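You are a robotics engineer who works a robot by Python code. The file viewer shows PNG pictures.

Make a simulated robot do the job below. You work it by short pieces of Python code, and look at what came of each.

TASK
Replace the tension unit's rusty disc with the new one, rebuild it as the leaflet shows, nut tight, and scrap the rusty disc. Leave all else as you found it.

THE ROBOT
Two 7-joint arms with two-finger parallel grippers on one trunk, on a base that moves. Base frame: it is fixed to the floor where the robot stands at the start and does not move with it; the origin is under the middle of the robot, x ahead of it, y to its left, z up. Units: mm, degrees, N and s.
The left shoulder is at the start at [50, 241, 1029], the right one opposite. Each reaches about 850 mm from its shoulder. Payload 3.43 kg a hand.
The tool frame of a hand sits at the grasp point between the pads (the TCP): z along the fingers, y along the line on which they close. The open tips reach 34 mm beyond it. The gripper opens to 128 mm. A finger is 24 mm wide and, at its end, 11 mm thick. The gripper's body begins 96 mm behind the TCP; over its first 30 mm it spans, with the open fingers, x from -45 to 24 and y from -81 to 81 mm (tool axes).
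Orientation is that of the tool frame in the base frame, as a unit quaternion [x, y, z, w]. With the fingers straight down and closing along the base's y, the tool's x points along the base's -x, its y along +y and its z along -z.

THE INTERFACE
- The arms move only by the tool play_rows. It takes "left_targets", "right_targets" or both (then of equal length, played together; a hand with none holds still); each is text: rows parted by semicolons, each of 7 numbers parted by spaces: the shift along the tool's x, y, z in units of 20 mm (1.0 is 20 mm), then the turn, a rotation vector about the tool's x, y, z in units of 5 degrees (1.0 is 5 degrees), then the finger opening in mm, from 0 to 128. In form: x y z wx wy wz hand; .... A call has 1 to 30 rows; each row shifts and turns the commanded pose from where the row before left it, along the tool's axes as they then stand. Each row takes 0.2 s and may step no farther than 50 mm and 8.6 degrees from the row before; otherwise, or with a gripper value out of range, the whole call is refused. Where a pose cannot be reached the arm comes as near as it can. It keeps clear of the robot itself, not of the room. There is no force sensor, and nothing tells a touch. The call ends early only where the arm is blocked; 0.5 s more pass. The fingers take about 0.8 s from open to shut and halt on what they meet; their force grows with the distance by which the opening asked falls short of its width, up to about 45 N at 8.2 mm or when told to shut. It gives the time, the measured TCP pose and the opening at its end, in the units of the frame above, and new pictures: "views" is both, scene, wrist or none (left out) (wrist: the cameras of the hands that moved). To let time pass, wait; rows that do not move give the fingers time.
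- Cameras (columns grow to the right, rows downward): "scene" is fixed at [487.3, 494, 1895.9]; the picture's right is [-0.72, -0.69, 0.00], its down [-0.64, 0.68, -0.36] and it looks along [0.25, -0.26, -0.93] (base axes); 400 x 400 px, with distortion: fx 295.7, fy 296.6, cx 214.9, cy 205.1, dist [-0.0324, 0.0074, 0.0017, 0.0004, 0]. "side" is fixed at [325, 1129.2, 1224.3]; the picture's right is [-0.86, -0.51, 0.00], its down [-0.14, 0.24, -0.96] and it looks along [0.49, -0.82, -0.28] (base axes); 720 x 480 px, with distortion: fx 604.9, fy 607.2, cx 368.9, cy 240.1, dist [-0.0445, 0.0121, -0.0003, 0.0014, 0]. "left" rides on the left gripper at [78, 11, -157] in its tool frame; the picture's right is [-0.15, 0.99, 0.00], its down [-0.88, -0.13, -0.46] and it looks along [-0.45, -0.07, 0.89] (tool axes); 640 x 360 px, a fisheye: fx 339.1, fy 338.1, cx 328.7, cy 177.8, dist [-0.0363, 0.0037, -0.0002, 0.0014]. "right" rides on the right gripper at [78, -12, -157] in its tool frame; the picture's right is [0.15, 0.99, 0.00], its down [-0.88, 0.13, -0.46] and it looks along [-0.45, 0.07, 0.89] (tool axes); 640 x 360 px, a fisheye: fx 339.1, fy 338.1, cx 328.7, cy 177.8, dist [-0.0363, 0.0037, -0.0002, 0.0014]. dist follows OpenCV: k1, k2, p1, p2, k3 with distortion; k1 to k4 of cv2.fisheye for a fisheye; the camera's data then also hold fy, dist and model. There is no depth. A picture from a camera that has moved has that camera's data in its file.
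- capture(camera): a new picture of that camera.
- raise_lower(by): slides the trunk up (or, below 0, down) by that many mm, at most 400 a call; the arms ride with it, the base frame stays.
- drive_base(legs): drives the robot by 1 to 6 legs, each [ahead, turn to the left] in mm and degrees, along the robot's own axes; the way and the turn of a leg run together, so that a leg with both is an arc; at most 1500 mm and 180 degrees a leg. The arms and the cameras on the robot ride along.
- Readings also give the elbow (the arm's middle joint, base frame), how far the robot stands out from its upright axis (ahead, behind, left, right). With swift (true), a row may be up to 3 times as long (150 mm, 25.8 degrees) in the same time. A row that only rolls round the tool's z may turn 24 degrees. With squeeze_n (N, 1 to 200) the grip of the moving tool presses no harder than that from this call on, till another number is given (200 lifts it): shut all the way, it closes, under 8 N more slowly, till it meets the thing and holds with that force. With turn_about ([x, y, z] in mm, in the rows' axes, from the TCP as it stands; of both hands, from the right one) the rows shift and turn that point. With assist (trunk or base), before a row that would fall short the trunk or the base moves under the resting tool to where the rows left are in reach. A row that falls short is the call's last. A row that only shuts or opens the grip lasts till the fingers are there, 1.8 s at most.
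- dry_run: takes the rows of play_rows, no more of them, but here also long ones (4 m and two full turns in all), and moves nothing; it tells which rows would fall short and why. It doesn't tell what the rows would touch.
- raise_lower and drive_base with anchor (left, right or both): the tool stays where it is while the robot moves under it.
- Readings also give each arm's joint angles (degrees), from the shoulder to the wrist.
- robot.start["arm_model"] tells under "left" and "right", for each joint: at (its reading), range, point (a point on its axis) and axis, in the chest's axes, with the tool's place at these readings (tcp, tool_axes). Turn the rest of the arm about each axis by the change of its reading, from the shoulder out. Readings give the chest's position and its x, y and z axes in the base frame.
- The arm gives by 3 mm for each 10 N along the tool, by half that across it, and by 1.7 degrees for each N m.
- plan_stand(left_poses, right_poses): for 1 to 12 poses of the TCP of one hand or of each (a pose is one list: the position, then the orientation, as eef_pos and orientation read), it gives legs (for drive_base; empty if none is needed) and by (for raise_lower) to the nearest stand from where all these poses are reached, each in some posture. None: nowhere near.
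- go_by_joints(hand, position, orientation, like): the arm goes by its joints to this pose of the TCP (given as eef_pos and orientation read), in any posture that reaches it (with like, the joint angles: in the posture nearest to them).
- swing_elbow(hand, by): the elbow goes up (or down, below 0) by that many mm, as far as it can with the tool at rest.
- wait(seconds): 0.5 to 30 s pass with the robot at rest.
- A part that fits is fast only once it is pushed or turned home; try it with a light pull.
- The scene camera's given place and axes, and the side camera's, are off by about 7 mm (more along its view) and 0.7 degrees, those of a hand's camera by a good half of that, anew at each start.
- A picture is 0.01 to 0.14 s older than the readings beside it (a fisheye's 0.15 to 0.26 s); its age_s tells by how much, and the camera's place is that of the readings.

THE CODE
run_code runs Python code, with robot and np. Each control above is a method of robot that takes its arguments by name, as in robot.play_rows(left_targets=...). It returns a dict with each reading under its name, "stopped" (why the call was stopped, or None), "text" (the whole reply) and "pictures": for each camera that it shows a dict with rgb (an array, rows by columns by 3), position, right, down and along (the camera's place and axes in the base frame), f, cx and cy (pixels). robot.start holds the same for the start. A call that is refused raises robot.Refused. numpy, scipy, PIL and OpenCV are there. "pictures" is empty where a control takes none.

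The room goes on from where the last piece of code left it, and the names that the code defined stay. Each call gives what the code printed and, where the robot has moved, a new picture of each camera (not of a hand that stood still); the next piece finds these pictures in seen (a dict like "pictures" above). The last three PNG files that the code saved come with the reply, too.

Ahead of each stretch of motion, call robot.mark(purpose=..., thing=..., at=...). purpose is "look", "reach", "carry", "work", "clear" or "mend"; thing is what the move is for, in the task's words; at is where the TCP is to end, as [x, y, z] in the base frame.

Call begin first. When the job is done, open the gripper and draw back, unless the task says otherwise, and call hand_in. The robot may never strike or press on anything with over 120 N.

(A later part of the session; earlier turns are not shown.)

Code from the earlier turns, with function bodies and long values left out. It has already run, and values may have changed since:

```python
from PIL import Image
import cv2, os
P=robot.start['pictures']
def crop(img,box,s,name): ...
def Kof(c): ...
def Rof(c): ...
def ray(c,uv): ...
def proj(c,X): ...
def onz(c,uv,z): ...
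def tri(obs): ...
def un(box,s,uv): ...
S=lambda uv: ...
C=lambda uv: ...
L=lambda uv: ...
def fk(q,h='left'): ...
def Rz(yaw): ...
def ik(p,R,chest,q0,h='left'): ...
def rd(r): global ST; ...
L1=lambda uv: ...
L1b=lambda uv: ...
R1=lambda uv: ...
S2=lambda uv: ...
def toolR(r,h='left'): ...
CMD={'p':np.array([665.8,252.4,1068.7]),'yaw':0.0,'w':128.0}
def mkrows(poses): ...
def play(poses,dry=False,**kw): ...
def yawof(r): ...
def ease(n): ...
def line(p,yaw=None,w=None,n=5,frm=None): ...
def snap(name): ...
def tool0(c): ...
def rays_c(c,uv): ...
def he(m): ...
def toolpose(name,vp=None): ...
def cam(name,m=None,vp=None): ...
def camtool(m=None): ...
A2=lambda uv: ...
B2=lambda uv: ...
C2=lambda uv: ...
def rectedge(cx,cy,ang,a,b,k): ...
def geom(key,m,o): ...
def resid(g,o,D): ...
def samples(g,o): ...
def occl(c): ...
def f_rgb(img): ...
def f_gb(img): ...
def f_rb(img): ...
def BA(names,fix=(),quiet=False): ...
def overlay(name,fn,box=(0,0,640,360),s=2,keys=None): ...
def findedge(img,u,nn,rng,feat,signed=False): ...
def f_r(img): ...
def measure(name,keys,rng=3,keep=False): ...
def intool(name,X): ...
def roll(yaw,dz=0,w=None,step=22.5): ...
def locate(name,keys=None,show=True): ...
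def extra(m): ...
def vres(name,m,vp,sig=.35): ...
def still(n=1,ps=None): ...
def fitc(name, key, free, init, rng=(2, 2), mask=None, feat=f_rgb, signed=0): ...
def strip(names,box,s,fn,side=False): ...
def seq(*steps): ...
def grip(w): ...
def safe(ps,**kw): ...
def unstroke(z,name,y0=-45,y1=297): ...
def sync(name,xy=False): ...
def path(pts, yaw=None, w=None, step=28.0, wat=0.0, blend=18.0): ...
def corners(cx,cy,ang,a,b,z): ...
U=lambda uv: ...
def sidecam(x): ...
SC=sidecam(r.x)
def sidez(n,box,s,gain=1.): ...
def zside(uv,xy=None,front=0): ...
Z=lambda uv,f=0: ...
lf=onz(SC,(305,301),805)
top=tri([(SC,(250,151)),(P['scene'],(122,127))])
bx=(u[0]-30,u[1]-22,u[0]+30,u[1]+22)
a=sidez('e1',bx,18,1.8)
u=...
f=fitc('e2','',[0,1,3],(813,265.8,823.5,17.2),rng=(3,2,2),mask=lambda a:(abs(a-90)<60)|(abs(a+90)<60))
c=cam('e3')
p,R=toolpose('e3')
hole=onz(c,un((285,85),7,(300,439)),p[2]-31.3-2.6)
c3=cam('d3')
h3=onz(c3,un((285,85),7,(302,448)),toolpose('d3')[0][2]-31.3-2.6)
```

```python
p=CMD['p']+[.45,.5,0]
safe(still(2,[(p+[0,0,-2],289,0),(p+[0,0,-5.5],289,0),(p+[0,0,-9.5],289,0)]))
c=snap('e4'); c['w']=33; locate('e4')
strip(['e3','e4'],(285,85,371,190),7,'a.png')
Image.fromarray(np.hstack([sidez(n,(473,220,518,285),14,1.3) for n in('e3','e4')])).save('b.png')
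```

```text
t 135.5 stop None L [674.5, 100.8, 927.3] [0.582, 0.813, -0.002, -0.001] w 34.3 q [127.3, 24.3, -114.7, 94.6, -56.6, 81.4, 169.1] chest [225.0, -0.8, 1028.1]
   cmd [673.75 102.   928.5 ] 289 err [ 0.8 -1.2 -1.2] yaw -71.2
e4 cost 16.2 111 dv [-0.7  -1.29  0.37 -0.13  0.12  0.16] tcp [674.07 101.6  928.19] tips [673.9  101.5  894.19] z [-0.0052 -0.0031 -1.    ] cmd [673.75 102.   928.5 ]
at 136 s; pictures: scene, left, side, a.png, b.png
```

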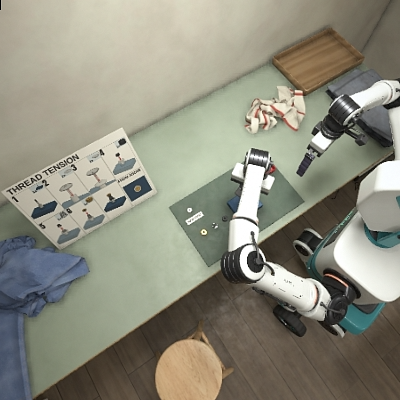

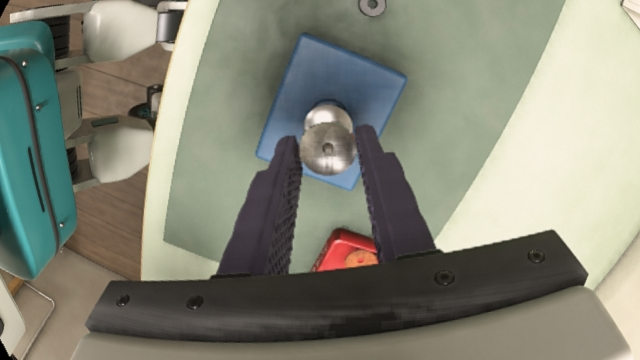

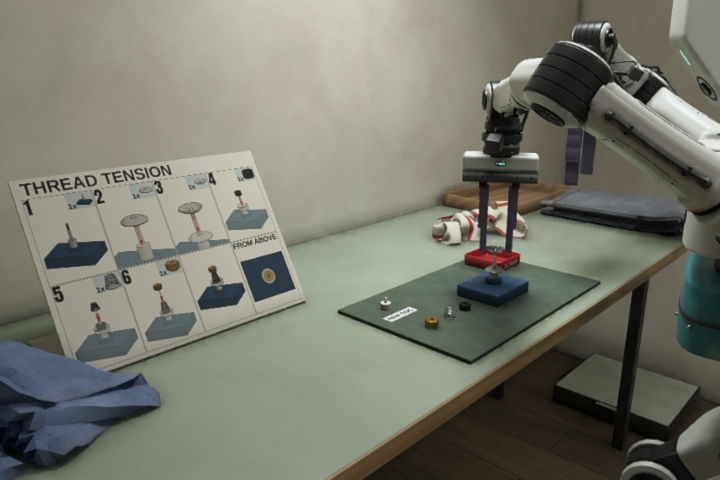

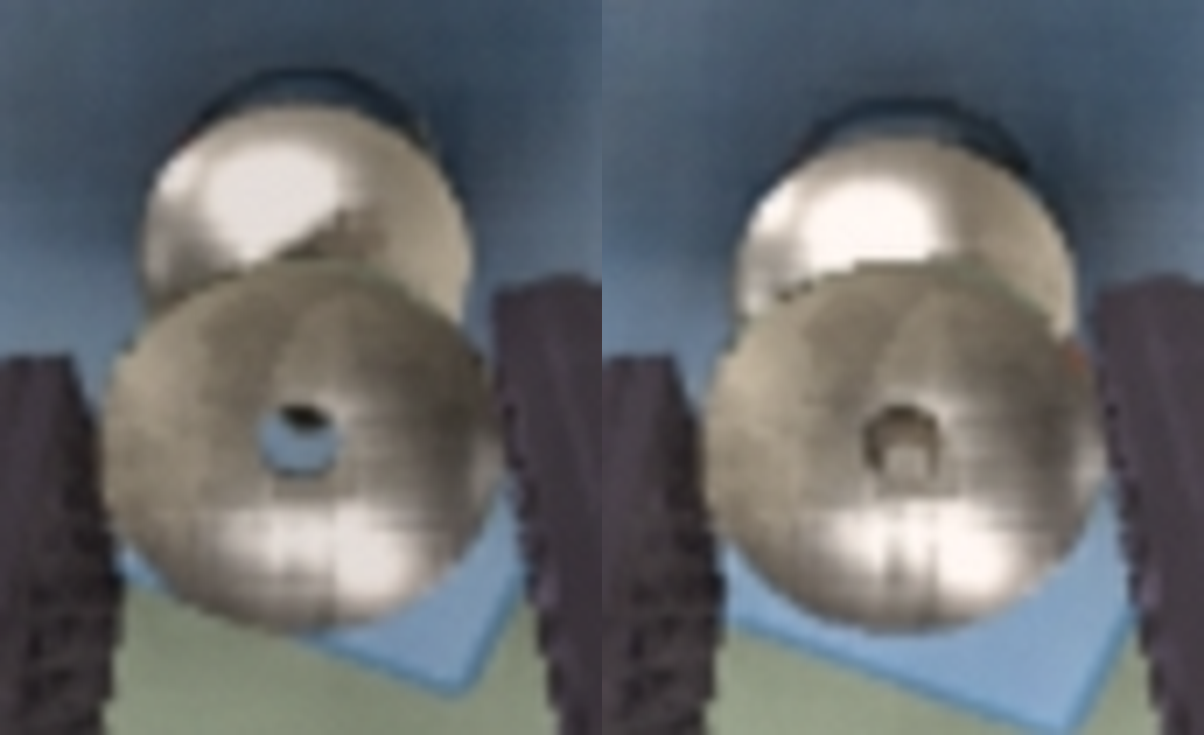

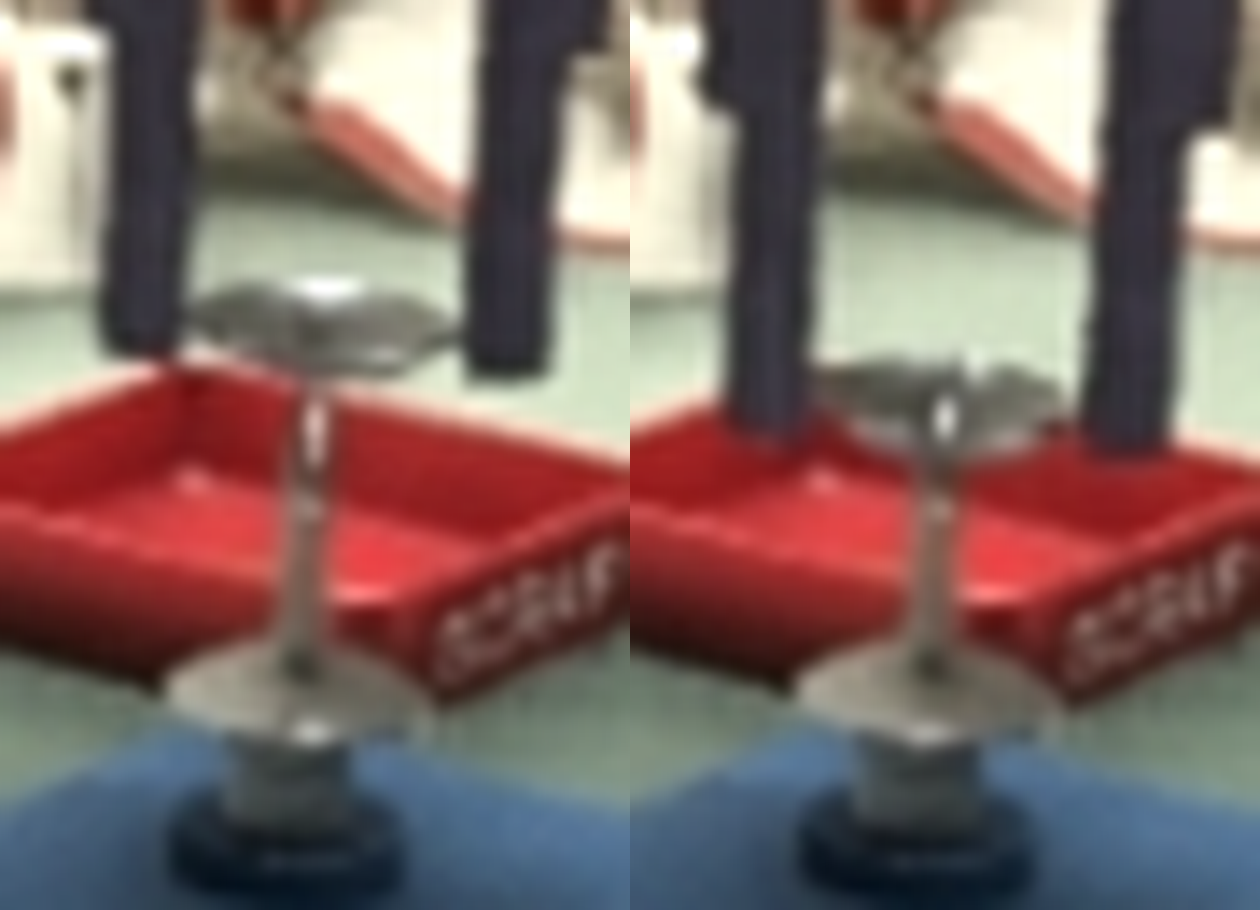

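```python
safe(still(2,line([673.9,101.7,894.3],n=5)))
c=snap('e5'); c['w']=33; locate('e5')
z=toolpose('e5')[0][2]
strip(['d2','e5'],(285,85,371,190),7,'a.png')
if z<895.8:
    robot.mark(purpose='clear',thing="new disc",at=[673.9,101.7,945])
    safe(seq(lambda:grip(46)))
    robot.mark(purpose='reach',thing="tension unit's spacer",at=[690.2,197,846.5])
    safe(still(2,path([[673.9,101.7,955],[690.2,197,925],[690.2,197,846.8]],w=34,wat=.45,step=32,blend=12)))
    c=snap('p5'); locate('p5')
    crop(c['rgb'],(278,105,378,195),9,'b.png')
    Image.fromarray(np.hstack([sidez(n,(473,240,518,290),14,1.3) for n in('p3','p5')])).save('c.png')
```

```text
t 137.0 stop None L [673.6, 100.4, 893.5] [0.582, 0.813, -0.001, -0.001] w 34.3 q [124.6, 24.4, -116.5, 97.0, -59.4, 77.4, 170.5] chest [225.0, -0.8, 1028.1]
   cmd [673.9 101.7 894.3] 289.0 err [-0.3 -1.3 -0.8] yaw -71.2
e5 cost 18.7 103 dv [-1.08  0.3   2.2  -0.06  0.17  0.11] tcp [674.2  101.56 894.51] tips [674.03 101.5  860.51] z [-0.005  -0.0016 -1.    ] cmd [673.9 101.7 894.3]
t 137.8 stop None L [673.6, 100.5, 893.5] [0.582, 0.813, -0.001, -0.001] w 46.3 q [124.6, 24.4, -116.5, 97.0, -59.4, 77.4, 170.5] chest [225.0, -0.8, 1028.1]
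   cmd [673.9 101.7 894.3] 289.0 err [-0.3 -1.2 -0.8] yaw -71.2
t 141.0 stop None L [691.0, 196.6, 846.4] [0.582, 0.813, -0.001, -0.002] w 34.2 q [121.5, 37.8, -122.4, 100.2, -67.1, 75.2, 161.1] chest [225.0, -0.8, 1027.7]
   cmd [690.2 197.  846.8] 289.0 err [ 0.8 -0.4 -0.4] yaw -71.2
p5 cost 21.5 102 dv [-1.06  0.55 -1.36  0.02 -0.22 -0.24] tcp [690.48 198.22 846.  ] tips [690.46 198.18 812.  ] z [-7.0e-04 -1.2e-03 -1.0e+00] cmd [690.2 197.  846.8]
at 141 s; pictures: scene, left, side, a.png, b.png, c.png
```

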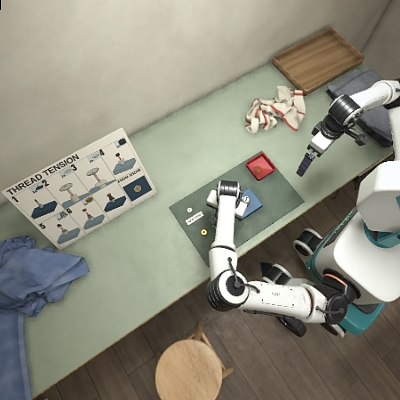

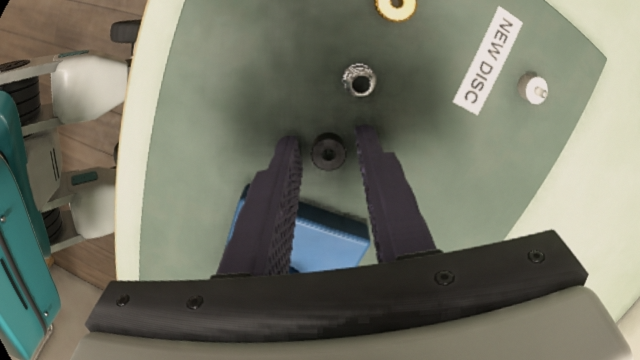

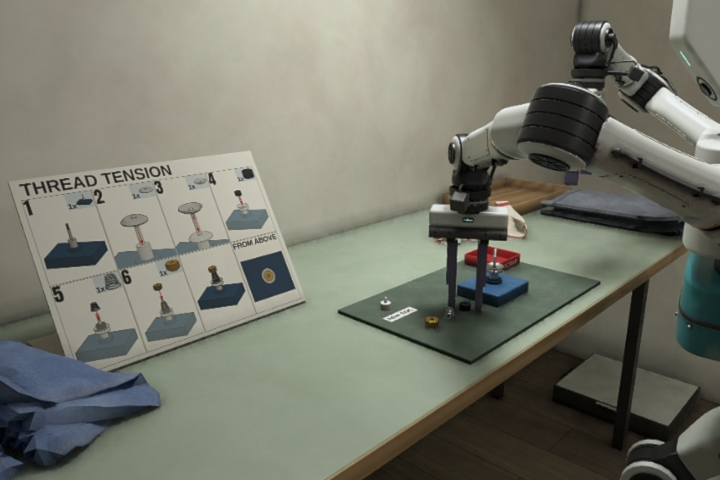

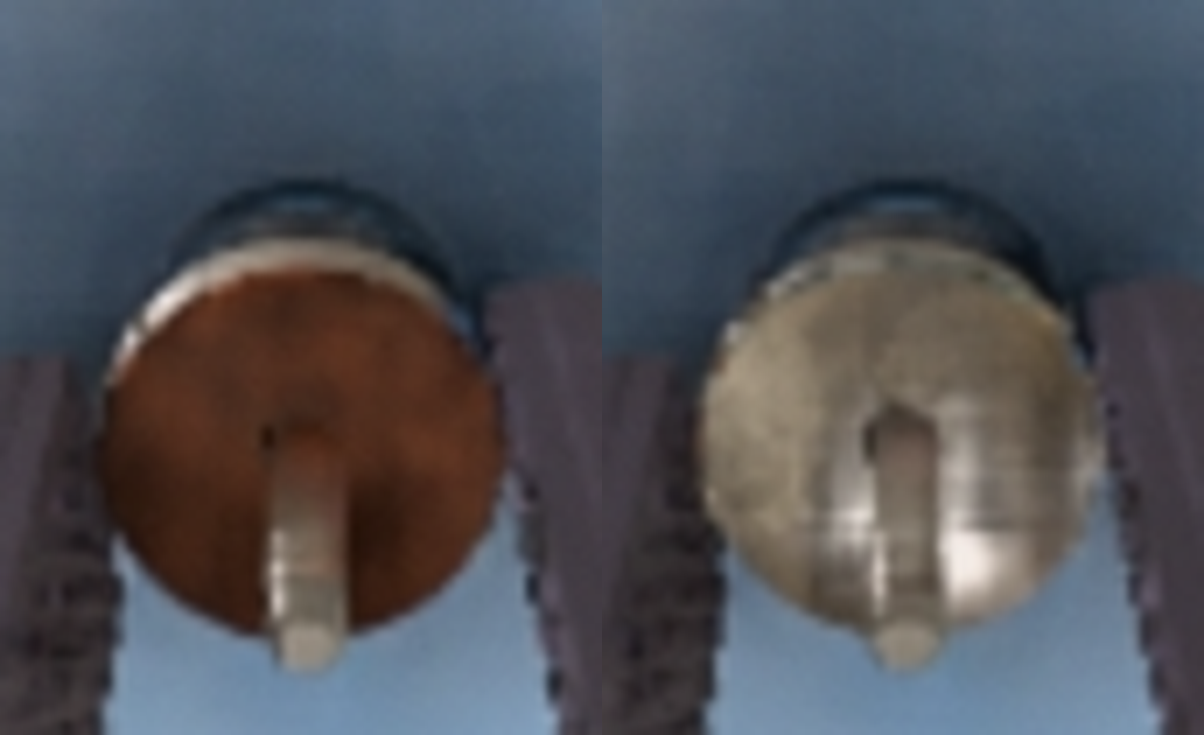

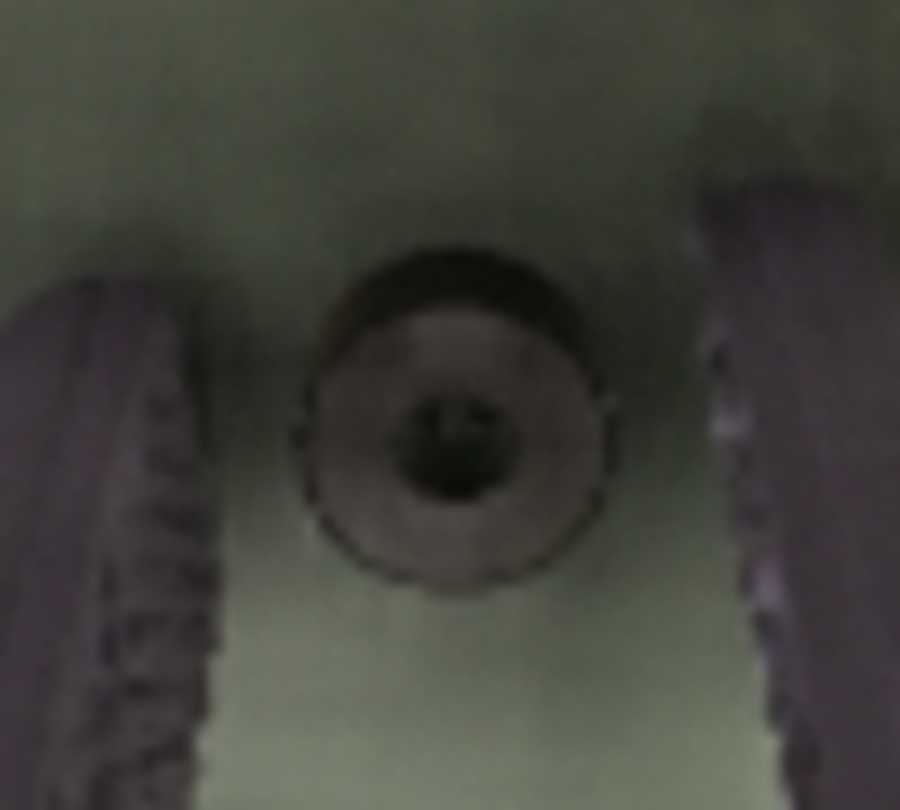

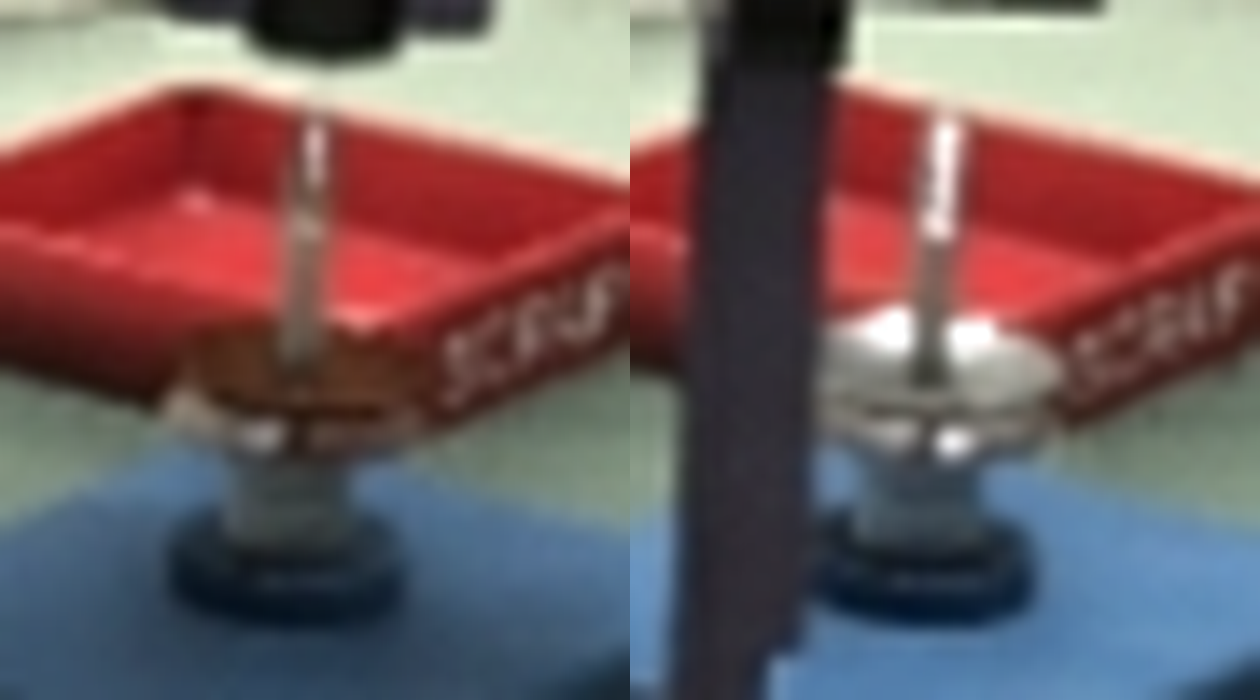

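```python
robot.mark(purpose='reach',thing="tension unit's spacer",at=[690.4,196.4,847.2])
safe(seq(lambda:line(CMD['p']+[.2,-.6,.4],w=27,n=1),lambda:still(1),lambda:grip(0),lambda:still(1)),squeeze_n=25)
c=snap('p6'); c['w']=18; locate('p6')
robot.mark(purpose='carry',thing="tension unit's spacer",at=[673.8,101.6,900.5])
if 18<ST['left_width']<21:
    safe(still(2,path([CMD['p']+[0,0,70],[680,135,962],[673.7,101.8,962],[673.7,101.8,942]],step=30,blend=20)))
    c=snap('p7'); c['w']=18; locate('p7')
    strip(['p3','p7'],(295,100,361,180),9,'a.png')
    Image.fromarray(np.hstack([sidez(n,(473,220,518,285),14,1.3) for n in('p3','p7')])).save('b.png')
```

```text
t 142.8 stop None L [691.1, 196.6, 846.5] [0.581, 0.814, -0.001, -0.001] w 19.5 q [121.5, 37.8, -122.4, 100.2, -67.1, 75.2, 161.2] chest [225.0, -0.8, 1027.7]
   cmd [690.4 196.4 847.2] 289.0 err [ 0.7  0.2 -0.7] yaw -71.04
p6 cost 17.9 99 dv [-0.78  0.4  -0.85 -0.03 -0.11 -0.11] tcp [690.72 198.04 846.73] tips [690.64 197.95 812.73] z [-0.0023 -0.0024 -1.    ] cmd [690.4 196.4 847.2]
t 145.3 stop None L [672.9, 102.6, 940.7] [0.581, 0.814, -0.001, -0.001] w 19.4 q [128.5, 24.1, -114.4, 93.2, -55.3, 82.9, 168.1] chest [225.0, -0.8, 1027.9]
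   cmd [673.7 101.8 942. ] 289.0 err [-0.8  0.8 -1.3] yaw -71.04
p7 cost 19.9 117 dv [ 0.5  -0.32  1.12 -0.1   0.16  0.12] tcp [675.01 102.54 941.1 ] tips [674.79 102.47 907.1 ] z [-0.0064 -0.0022 -1.    ] cmd [673.7 101.8 942. ]
at 145 s; pictures: scene, left, side, a.png, b.png
```

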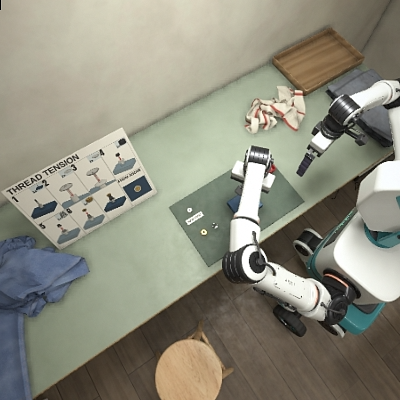

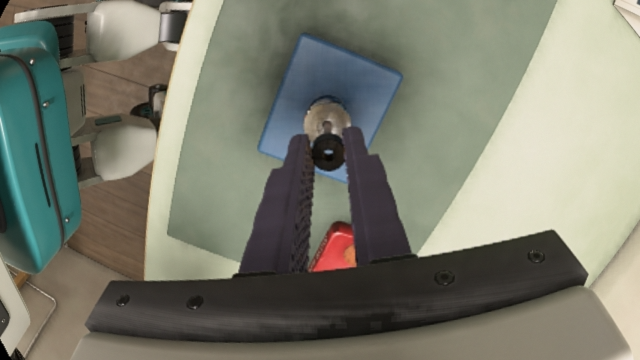

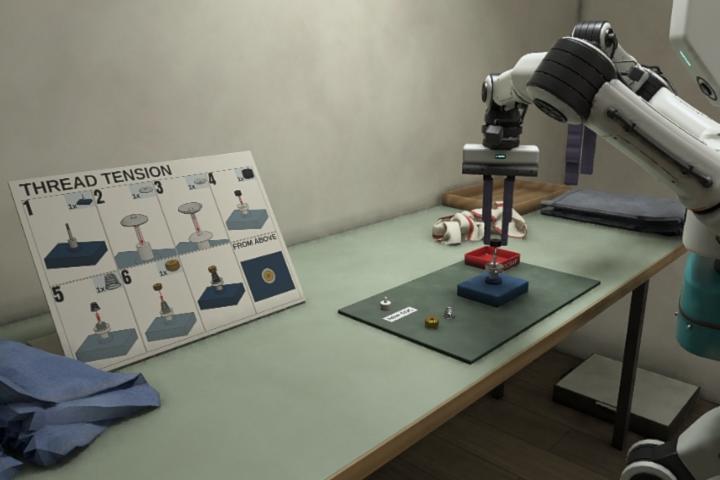

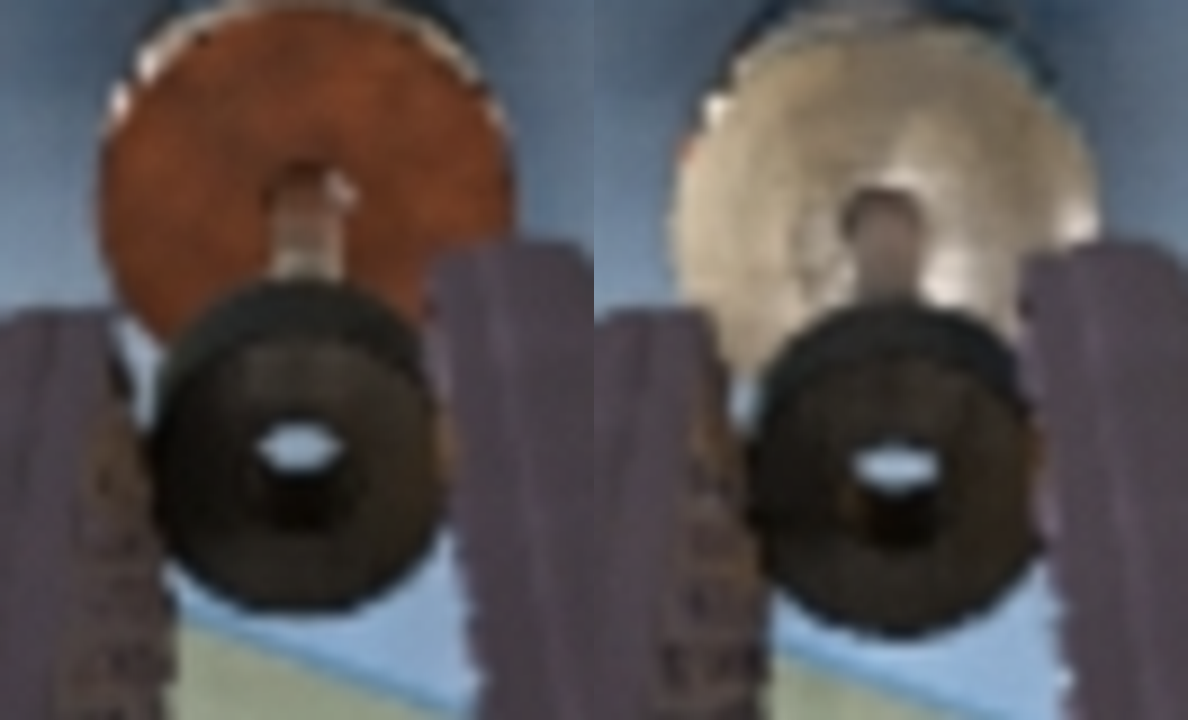

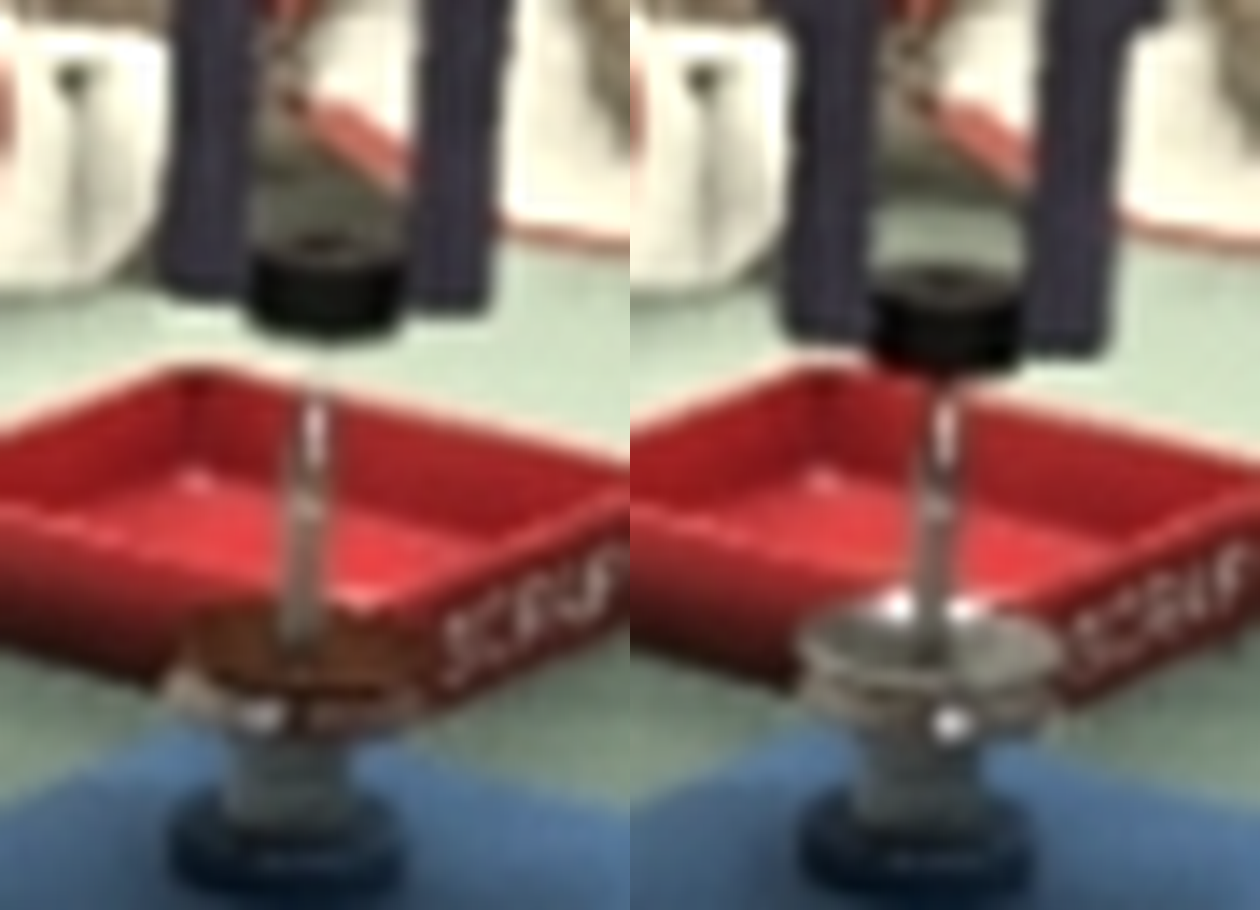

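```python
for n,uv,dz in[('p3',(299,448),33.8),('p7',(303,467),33.4)]:
    h=onz(cam(n),un((295,100),9,uv),toolpose(n)[0][2]-dz); print(n,h.round(2),intool(n,h))
print('post foot',onz(cam('p7'),un((295,100),9,(291,232)),861.5).round(2),onz(cam('p3'),un((295,100),9,(305,208)),861.5).round(2))
print(fitc('p7','',[0,1,3],(674,101.4,862.7,17),mask=lambda a:(abs(a+90)<100)&(abs(a+90)>55),feat=f_r,signed=-1))
print('tip e5',onz(cam('e5'),un((285,85),7,(303,645)),898.8).round(2))
```

```text
p3 [673.99 100.78 912.85] [-0.68 -0.16 33.8 ]
p7 [675.35 100.61 907.7 ] [-1.94 -0.08 33.4 ]
post foot [674.03 101.63 861.5 ] [674.35 101.13 861.5 ]
(array([673.86, 103.01, 862.7 ,  17.04]), 16, 0.11)
tip e5 [674.09 101.73 898.8 ]
at 145 s; pictures: none, as the robot has not moved
```

```python
p=CMD['p']+[-1.2,1.0,0]
safe(still(2,[(p,289,0),(p+[0,0,-1.5],289,0),(p+[0,0,-5],289,0),(p+[0,0,-8.5],289,0)]))
c=snap('p8'); c['w']=18; locate('p8')
strip(['p7','p8'],(295,100,361,180),9,'a.png')
Image.fromarray(np.hstack([sidez(n,(473,220,518,285),14,1.3) for n in('p7','p8')])).save('b.png')
```

```text
t 146.6 stop None L [671.6, 102.2, 931.1] [0.582, 0.813, -0.002, -0.001] w 19.4 q [127.9, 24.3, -114.8, 94.3, -56.0, 81.9, 168.6] chest [225.0, -0.8, 1027.9]
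   cmd [672.5 102.8 933.5] 289 err [-0.9 -0.6 -2.4] yaw -71.2
p8 cost 23.2 113 dv [0.08 1.42 1.03 0.07 0.14 0.17] tcp [673.6  102.76 932.58] tips [673.33 102.74 898.59] z [-8.2e-03 -6.0e-04 -1.0e+00] cmd [672.5 102.8 933.5]
at 147 s; pictures: scene, left, side, a.png, b.png
```

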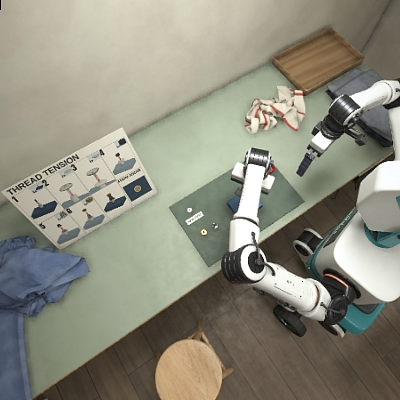

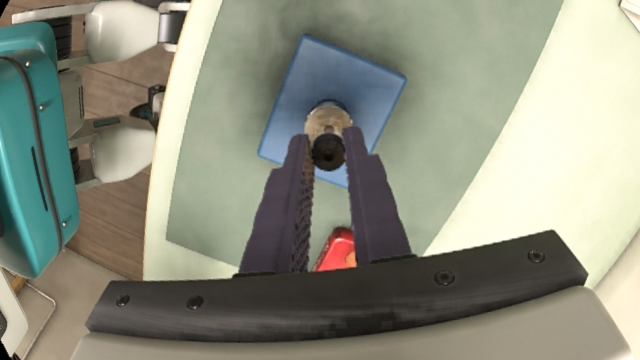

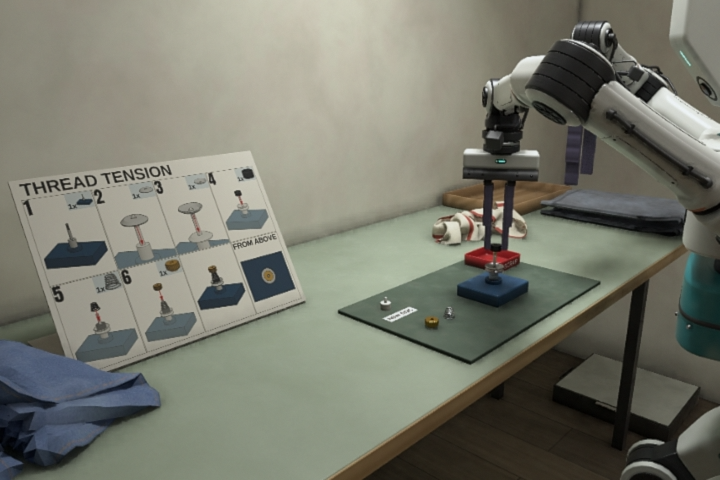

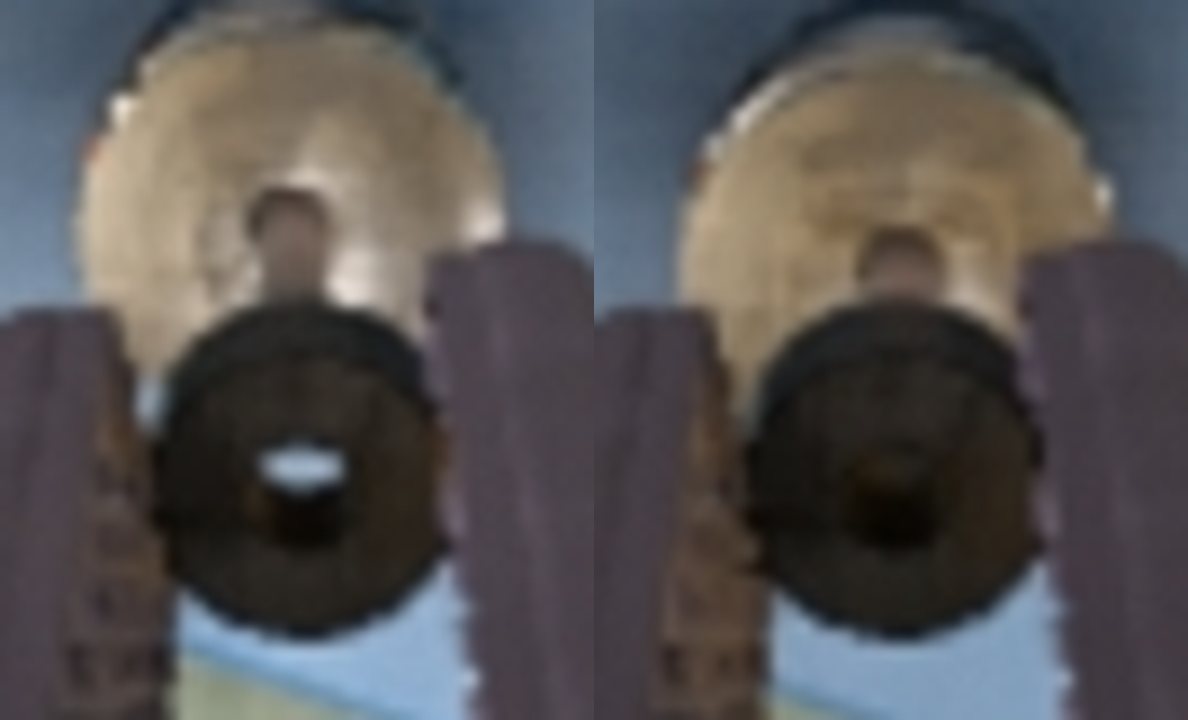

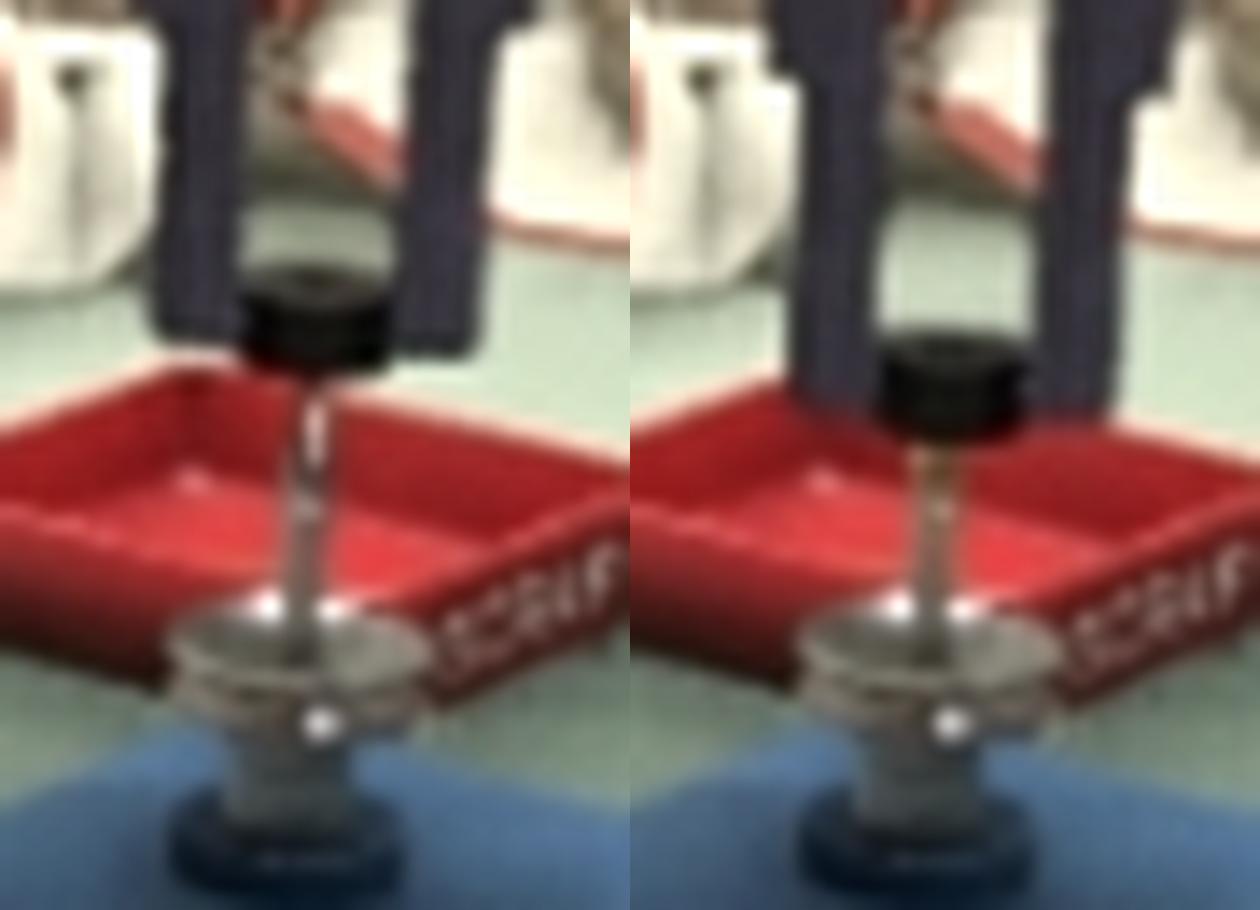

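```python
safe(still(2,line([672.6,102.9,901.0],n=5)))
c=snap('p9'); c['w']=18; locate('p9')
strip(['p2','p9'],(290,95,366,185),8,'a.png')
if toolpose('p9')[0][2]<902.3:
    robot.mark(purpose='clear',thing="tension unit's spacer",at=[672.6,102.9,945])
    safe(seq(lambda:grip(33)))
    robot.mark(purpose='reach',thing="tension unit's spring",at=[700.3,242.3,844.3])
    safe(still(2,path([[672.6,102.9,957],[700.3,242.3,915],[700.3,242.3,844.5]],w=34,step=32,blend=12)))
    c=snap('s5'); locate('s5')
    strip(['s4','s5'],(290,110,366,185),8,'b.png')
    Image.fromarray(np.hstack([sidez(n,(473,240,518,290),14,1.3) for n in('p1','s5')])).save('c.png')
```

```text
t 148.3 stop None L [670.5, 103.7, 900.2] [0.581, 0.814, 0.0, -0.001] w 18.8 q [125.5, 24.8, -116.5, 97.1, -58.8, 77.9, 170.1] chest [225.1, -0.8, 1027.9]
   cmd [672.6 102.9 901. ] 289.0 err [-2.1  0.8 -0.8] yaw -71.04
p9 cost 16.7 101 dv [-0.42  0.57  1.06  0.01  0.2   0.1 ] tcp [673.18 104.02 900.32] tips [673.   103.98 866.32] z [-0.0053 -0.0011 -1.    ] cmd [672.6 102.9 901. ]
t 149.0 stop None L [670.5, 103.7, 900.2] [0.581, 0.814, 0.0, -0.001] w 32.7 q [125.5, 24.8, -116.6, 97.1, -58.8, 77.9, 170.1] chest [225.0, -0.8, 1027.9]
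   cmd [672.6 102.9 901. ] 289.0 err [-2.1  0.8 -0.8] yaw -71.04
t 152.1 stop None L [699.8, 241.4, 843.7] [0.581, 0.814, -0.001, 0.0] w 33.7 q [121.4, 43.1, -123.8, 98.5, -68.8, 76.5, 155.0] chest [223.6, 0.9, 1027.6]
   cmd [700.3 242.3 844.5] 289.0 err [-0.5 -0.9 -0.8] yaw -71.04
s5 cost 34.1 105 dv [-0.65 -0.67 -0.12 -0.18 -0.03  0.05] tcp [700.73 242.07 844.7 ] tips [700.71 241.91 810.7 ] z [-7.0e-04 -4.8e-03 -1.0e+00] cmd [700.3 242.3 844.5]
at 152 s; pictures: scene, left, side, a.png, b.png, c.png
```

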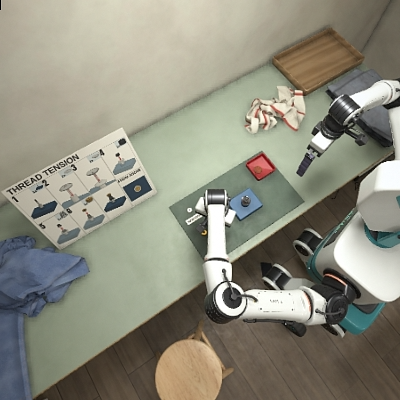

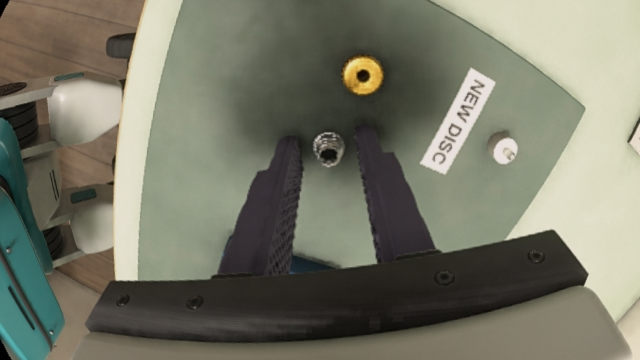

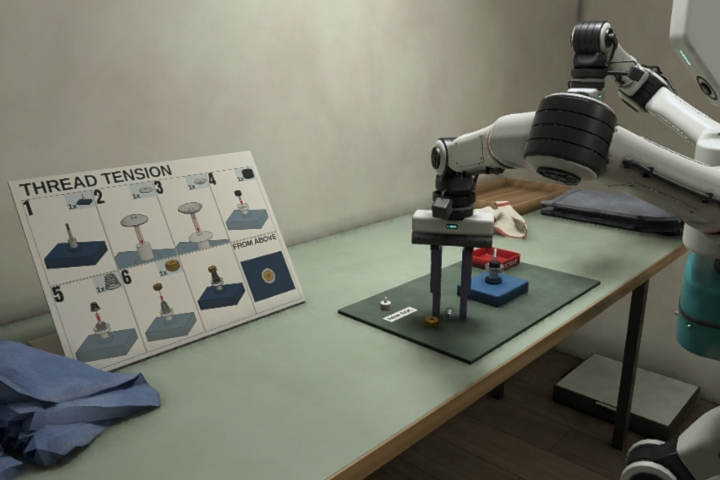

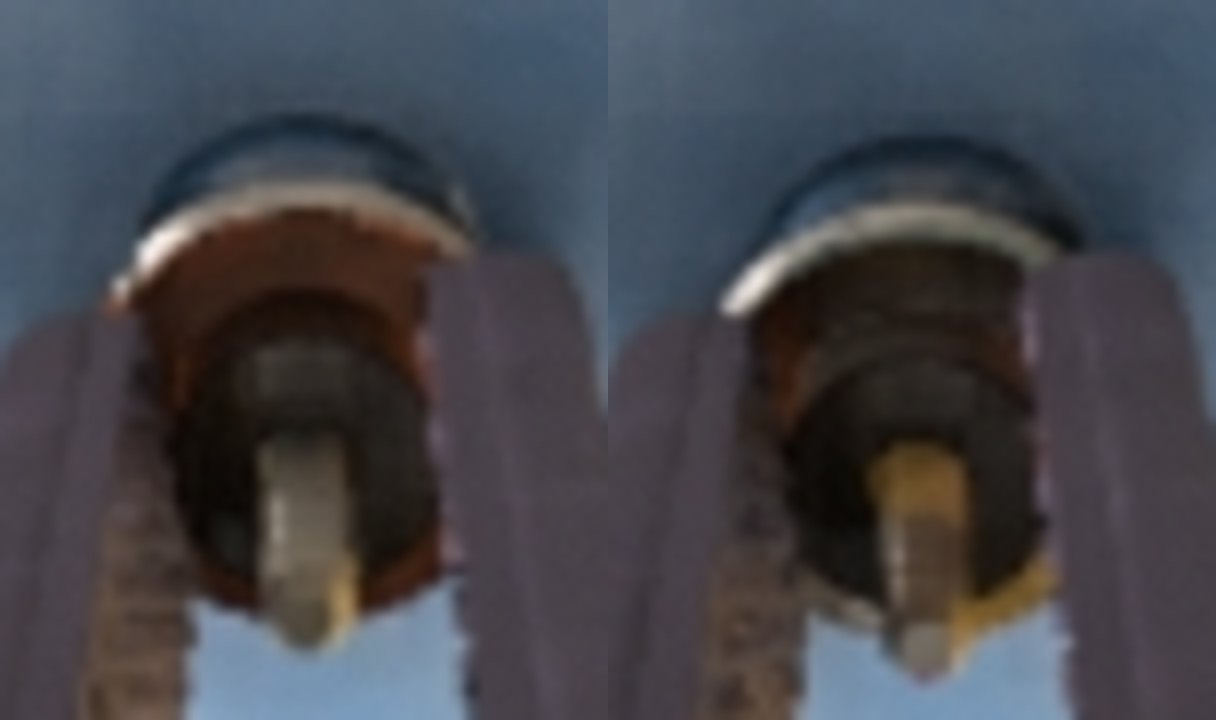

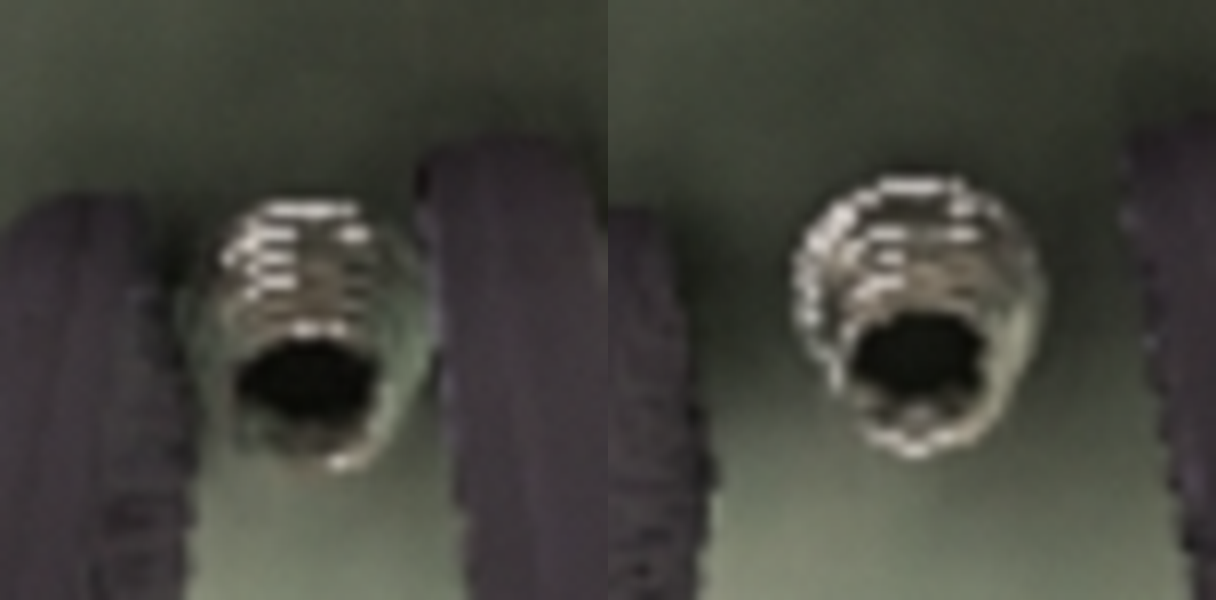

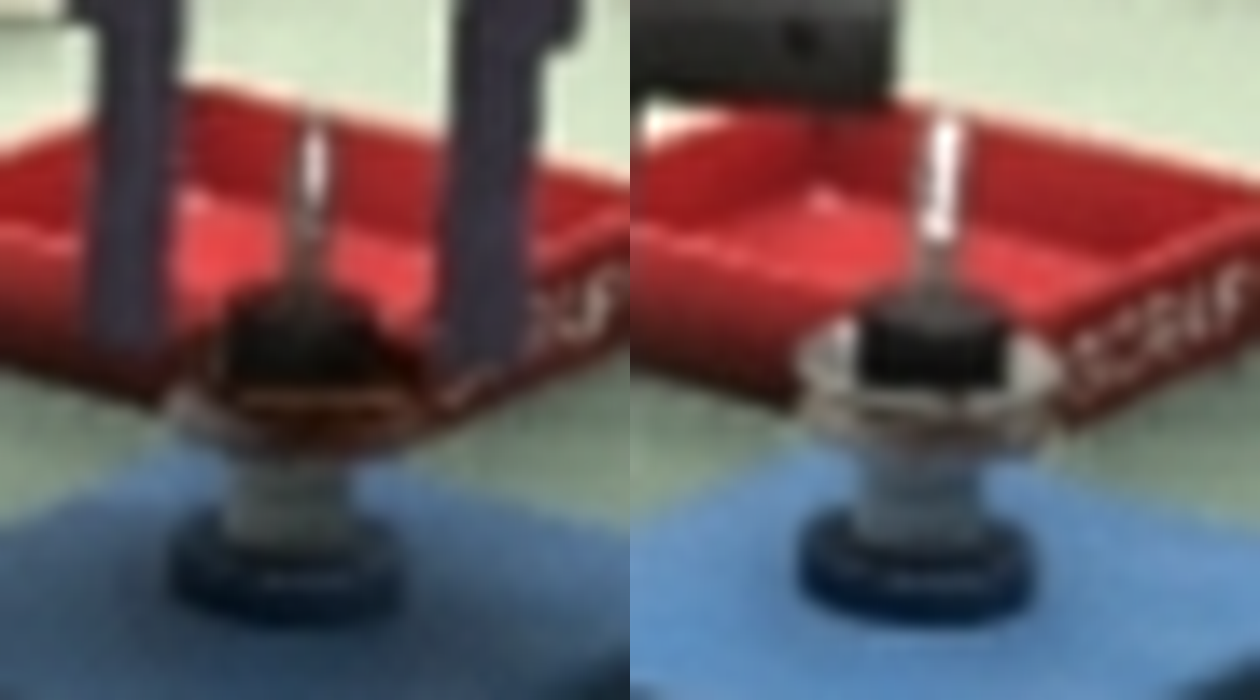

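```python
robot.mark(purpose='reach',thing="tension unit's spring",at=[700.1,243,842.6])
safe(seq(lambda:line(CMD['p']+[-.2,.7,-1.9],w=27,n=1),lambda:still(1),lambda:grip(0),lambda:still(1)),squeeze_n=14)
c=snap('s6'); c['w']=18; locate('s6')
robot.mark(purpose='carry',thing="tension unit's spring",at=[673.3,101.8,907.5])
if 16<ST['left_width']<21:
    safe(still(2,path([CMD['p']+[0,0,65],[680,135,957],[673.2,101.8,957],[673.2,101.8,938.5]],step=30,blend=20)))
    c=snap('s7'); c['w']=18; locate('s7')
    strip(['s3','s7'],(295,100,361,180),9,'a.png')
    Image.fromarray(np.hstack([sidez(n,(473,220,518,285),14,1.3) for n in('s3','s7')])).save('b.png')
```

```text
t 154.0 stop None L [698.6, 243.2, 842.5] [0.581, 0.814, -0.001, 0.0] w 18.6 q [121.3, 43.3, -123.9, 98.8, -69.0, 76.3, 155.1] chest [223.6, 0.9, 1027.6]
   cmd [700.1 243.  842.6] 289.0 err [-1.5  0.2 -0.1] yaw -71.04
s6 cost 22.8 100 dv [-0.89  1.17 -0.45 -0.07 -0.06 -0.02] tcp [700.1  242.63 842.55] tips [700.06 242.52 808.55] z [-0.0012 -0.003  -1.    ] cmd [700.1 243.  842.6]
t 156.9 stop None L [673.5, 101.8, 936.7] [0.581, 0.814, -0.001, 0.0] w 18.6 q [127.8, 24.3, -114.1, 93.8, -56.1, 82.4, 168.8] chest [224.8, 0.7, 1029.4]
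   cmd [673.2 101.8 938.5] 289.0 err [ 0.3  0.  -1.8] yaw -71.04
s7 cost 16.4 118 dv [0.08 1.67 0.68 0.07 0.13 0.04] tcp [674.58 101.56 938.02] tips [674.41 101.48 904.02] z [-0.005  -0.0024 -1.    ] cmd [673.2 101.8 938.5]
at 157 s; pictures: scene, left, side, a.png, b.png
```

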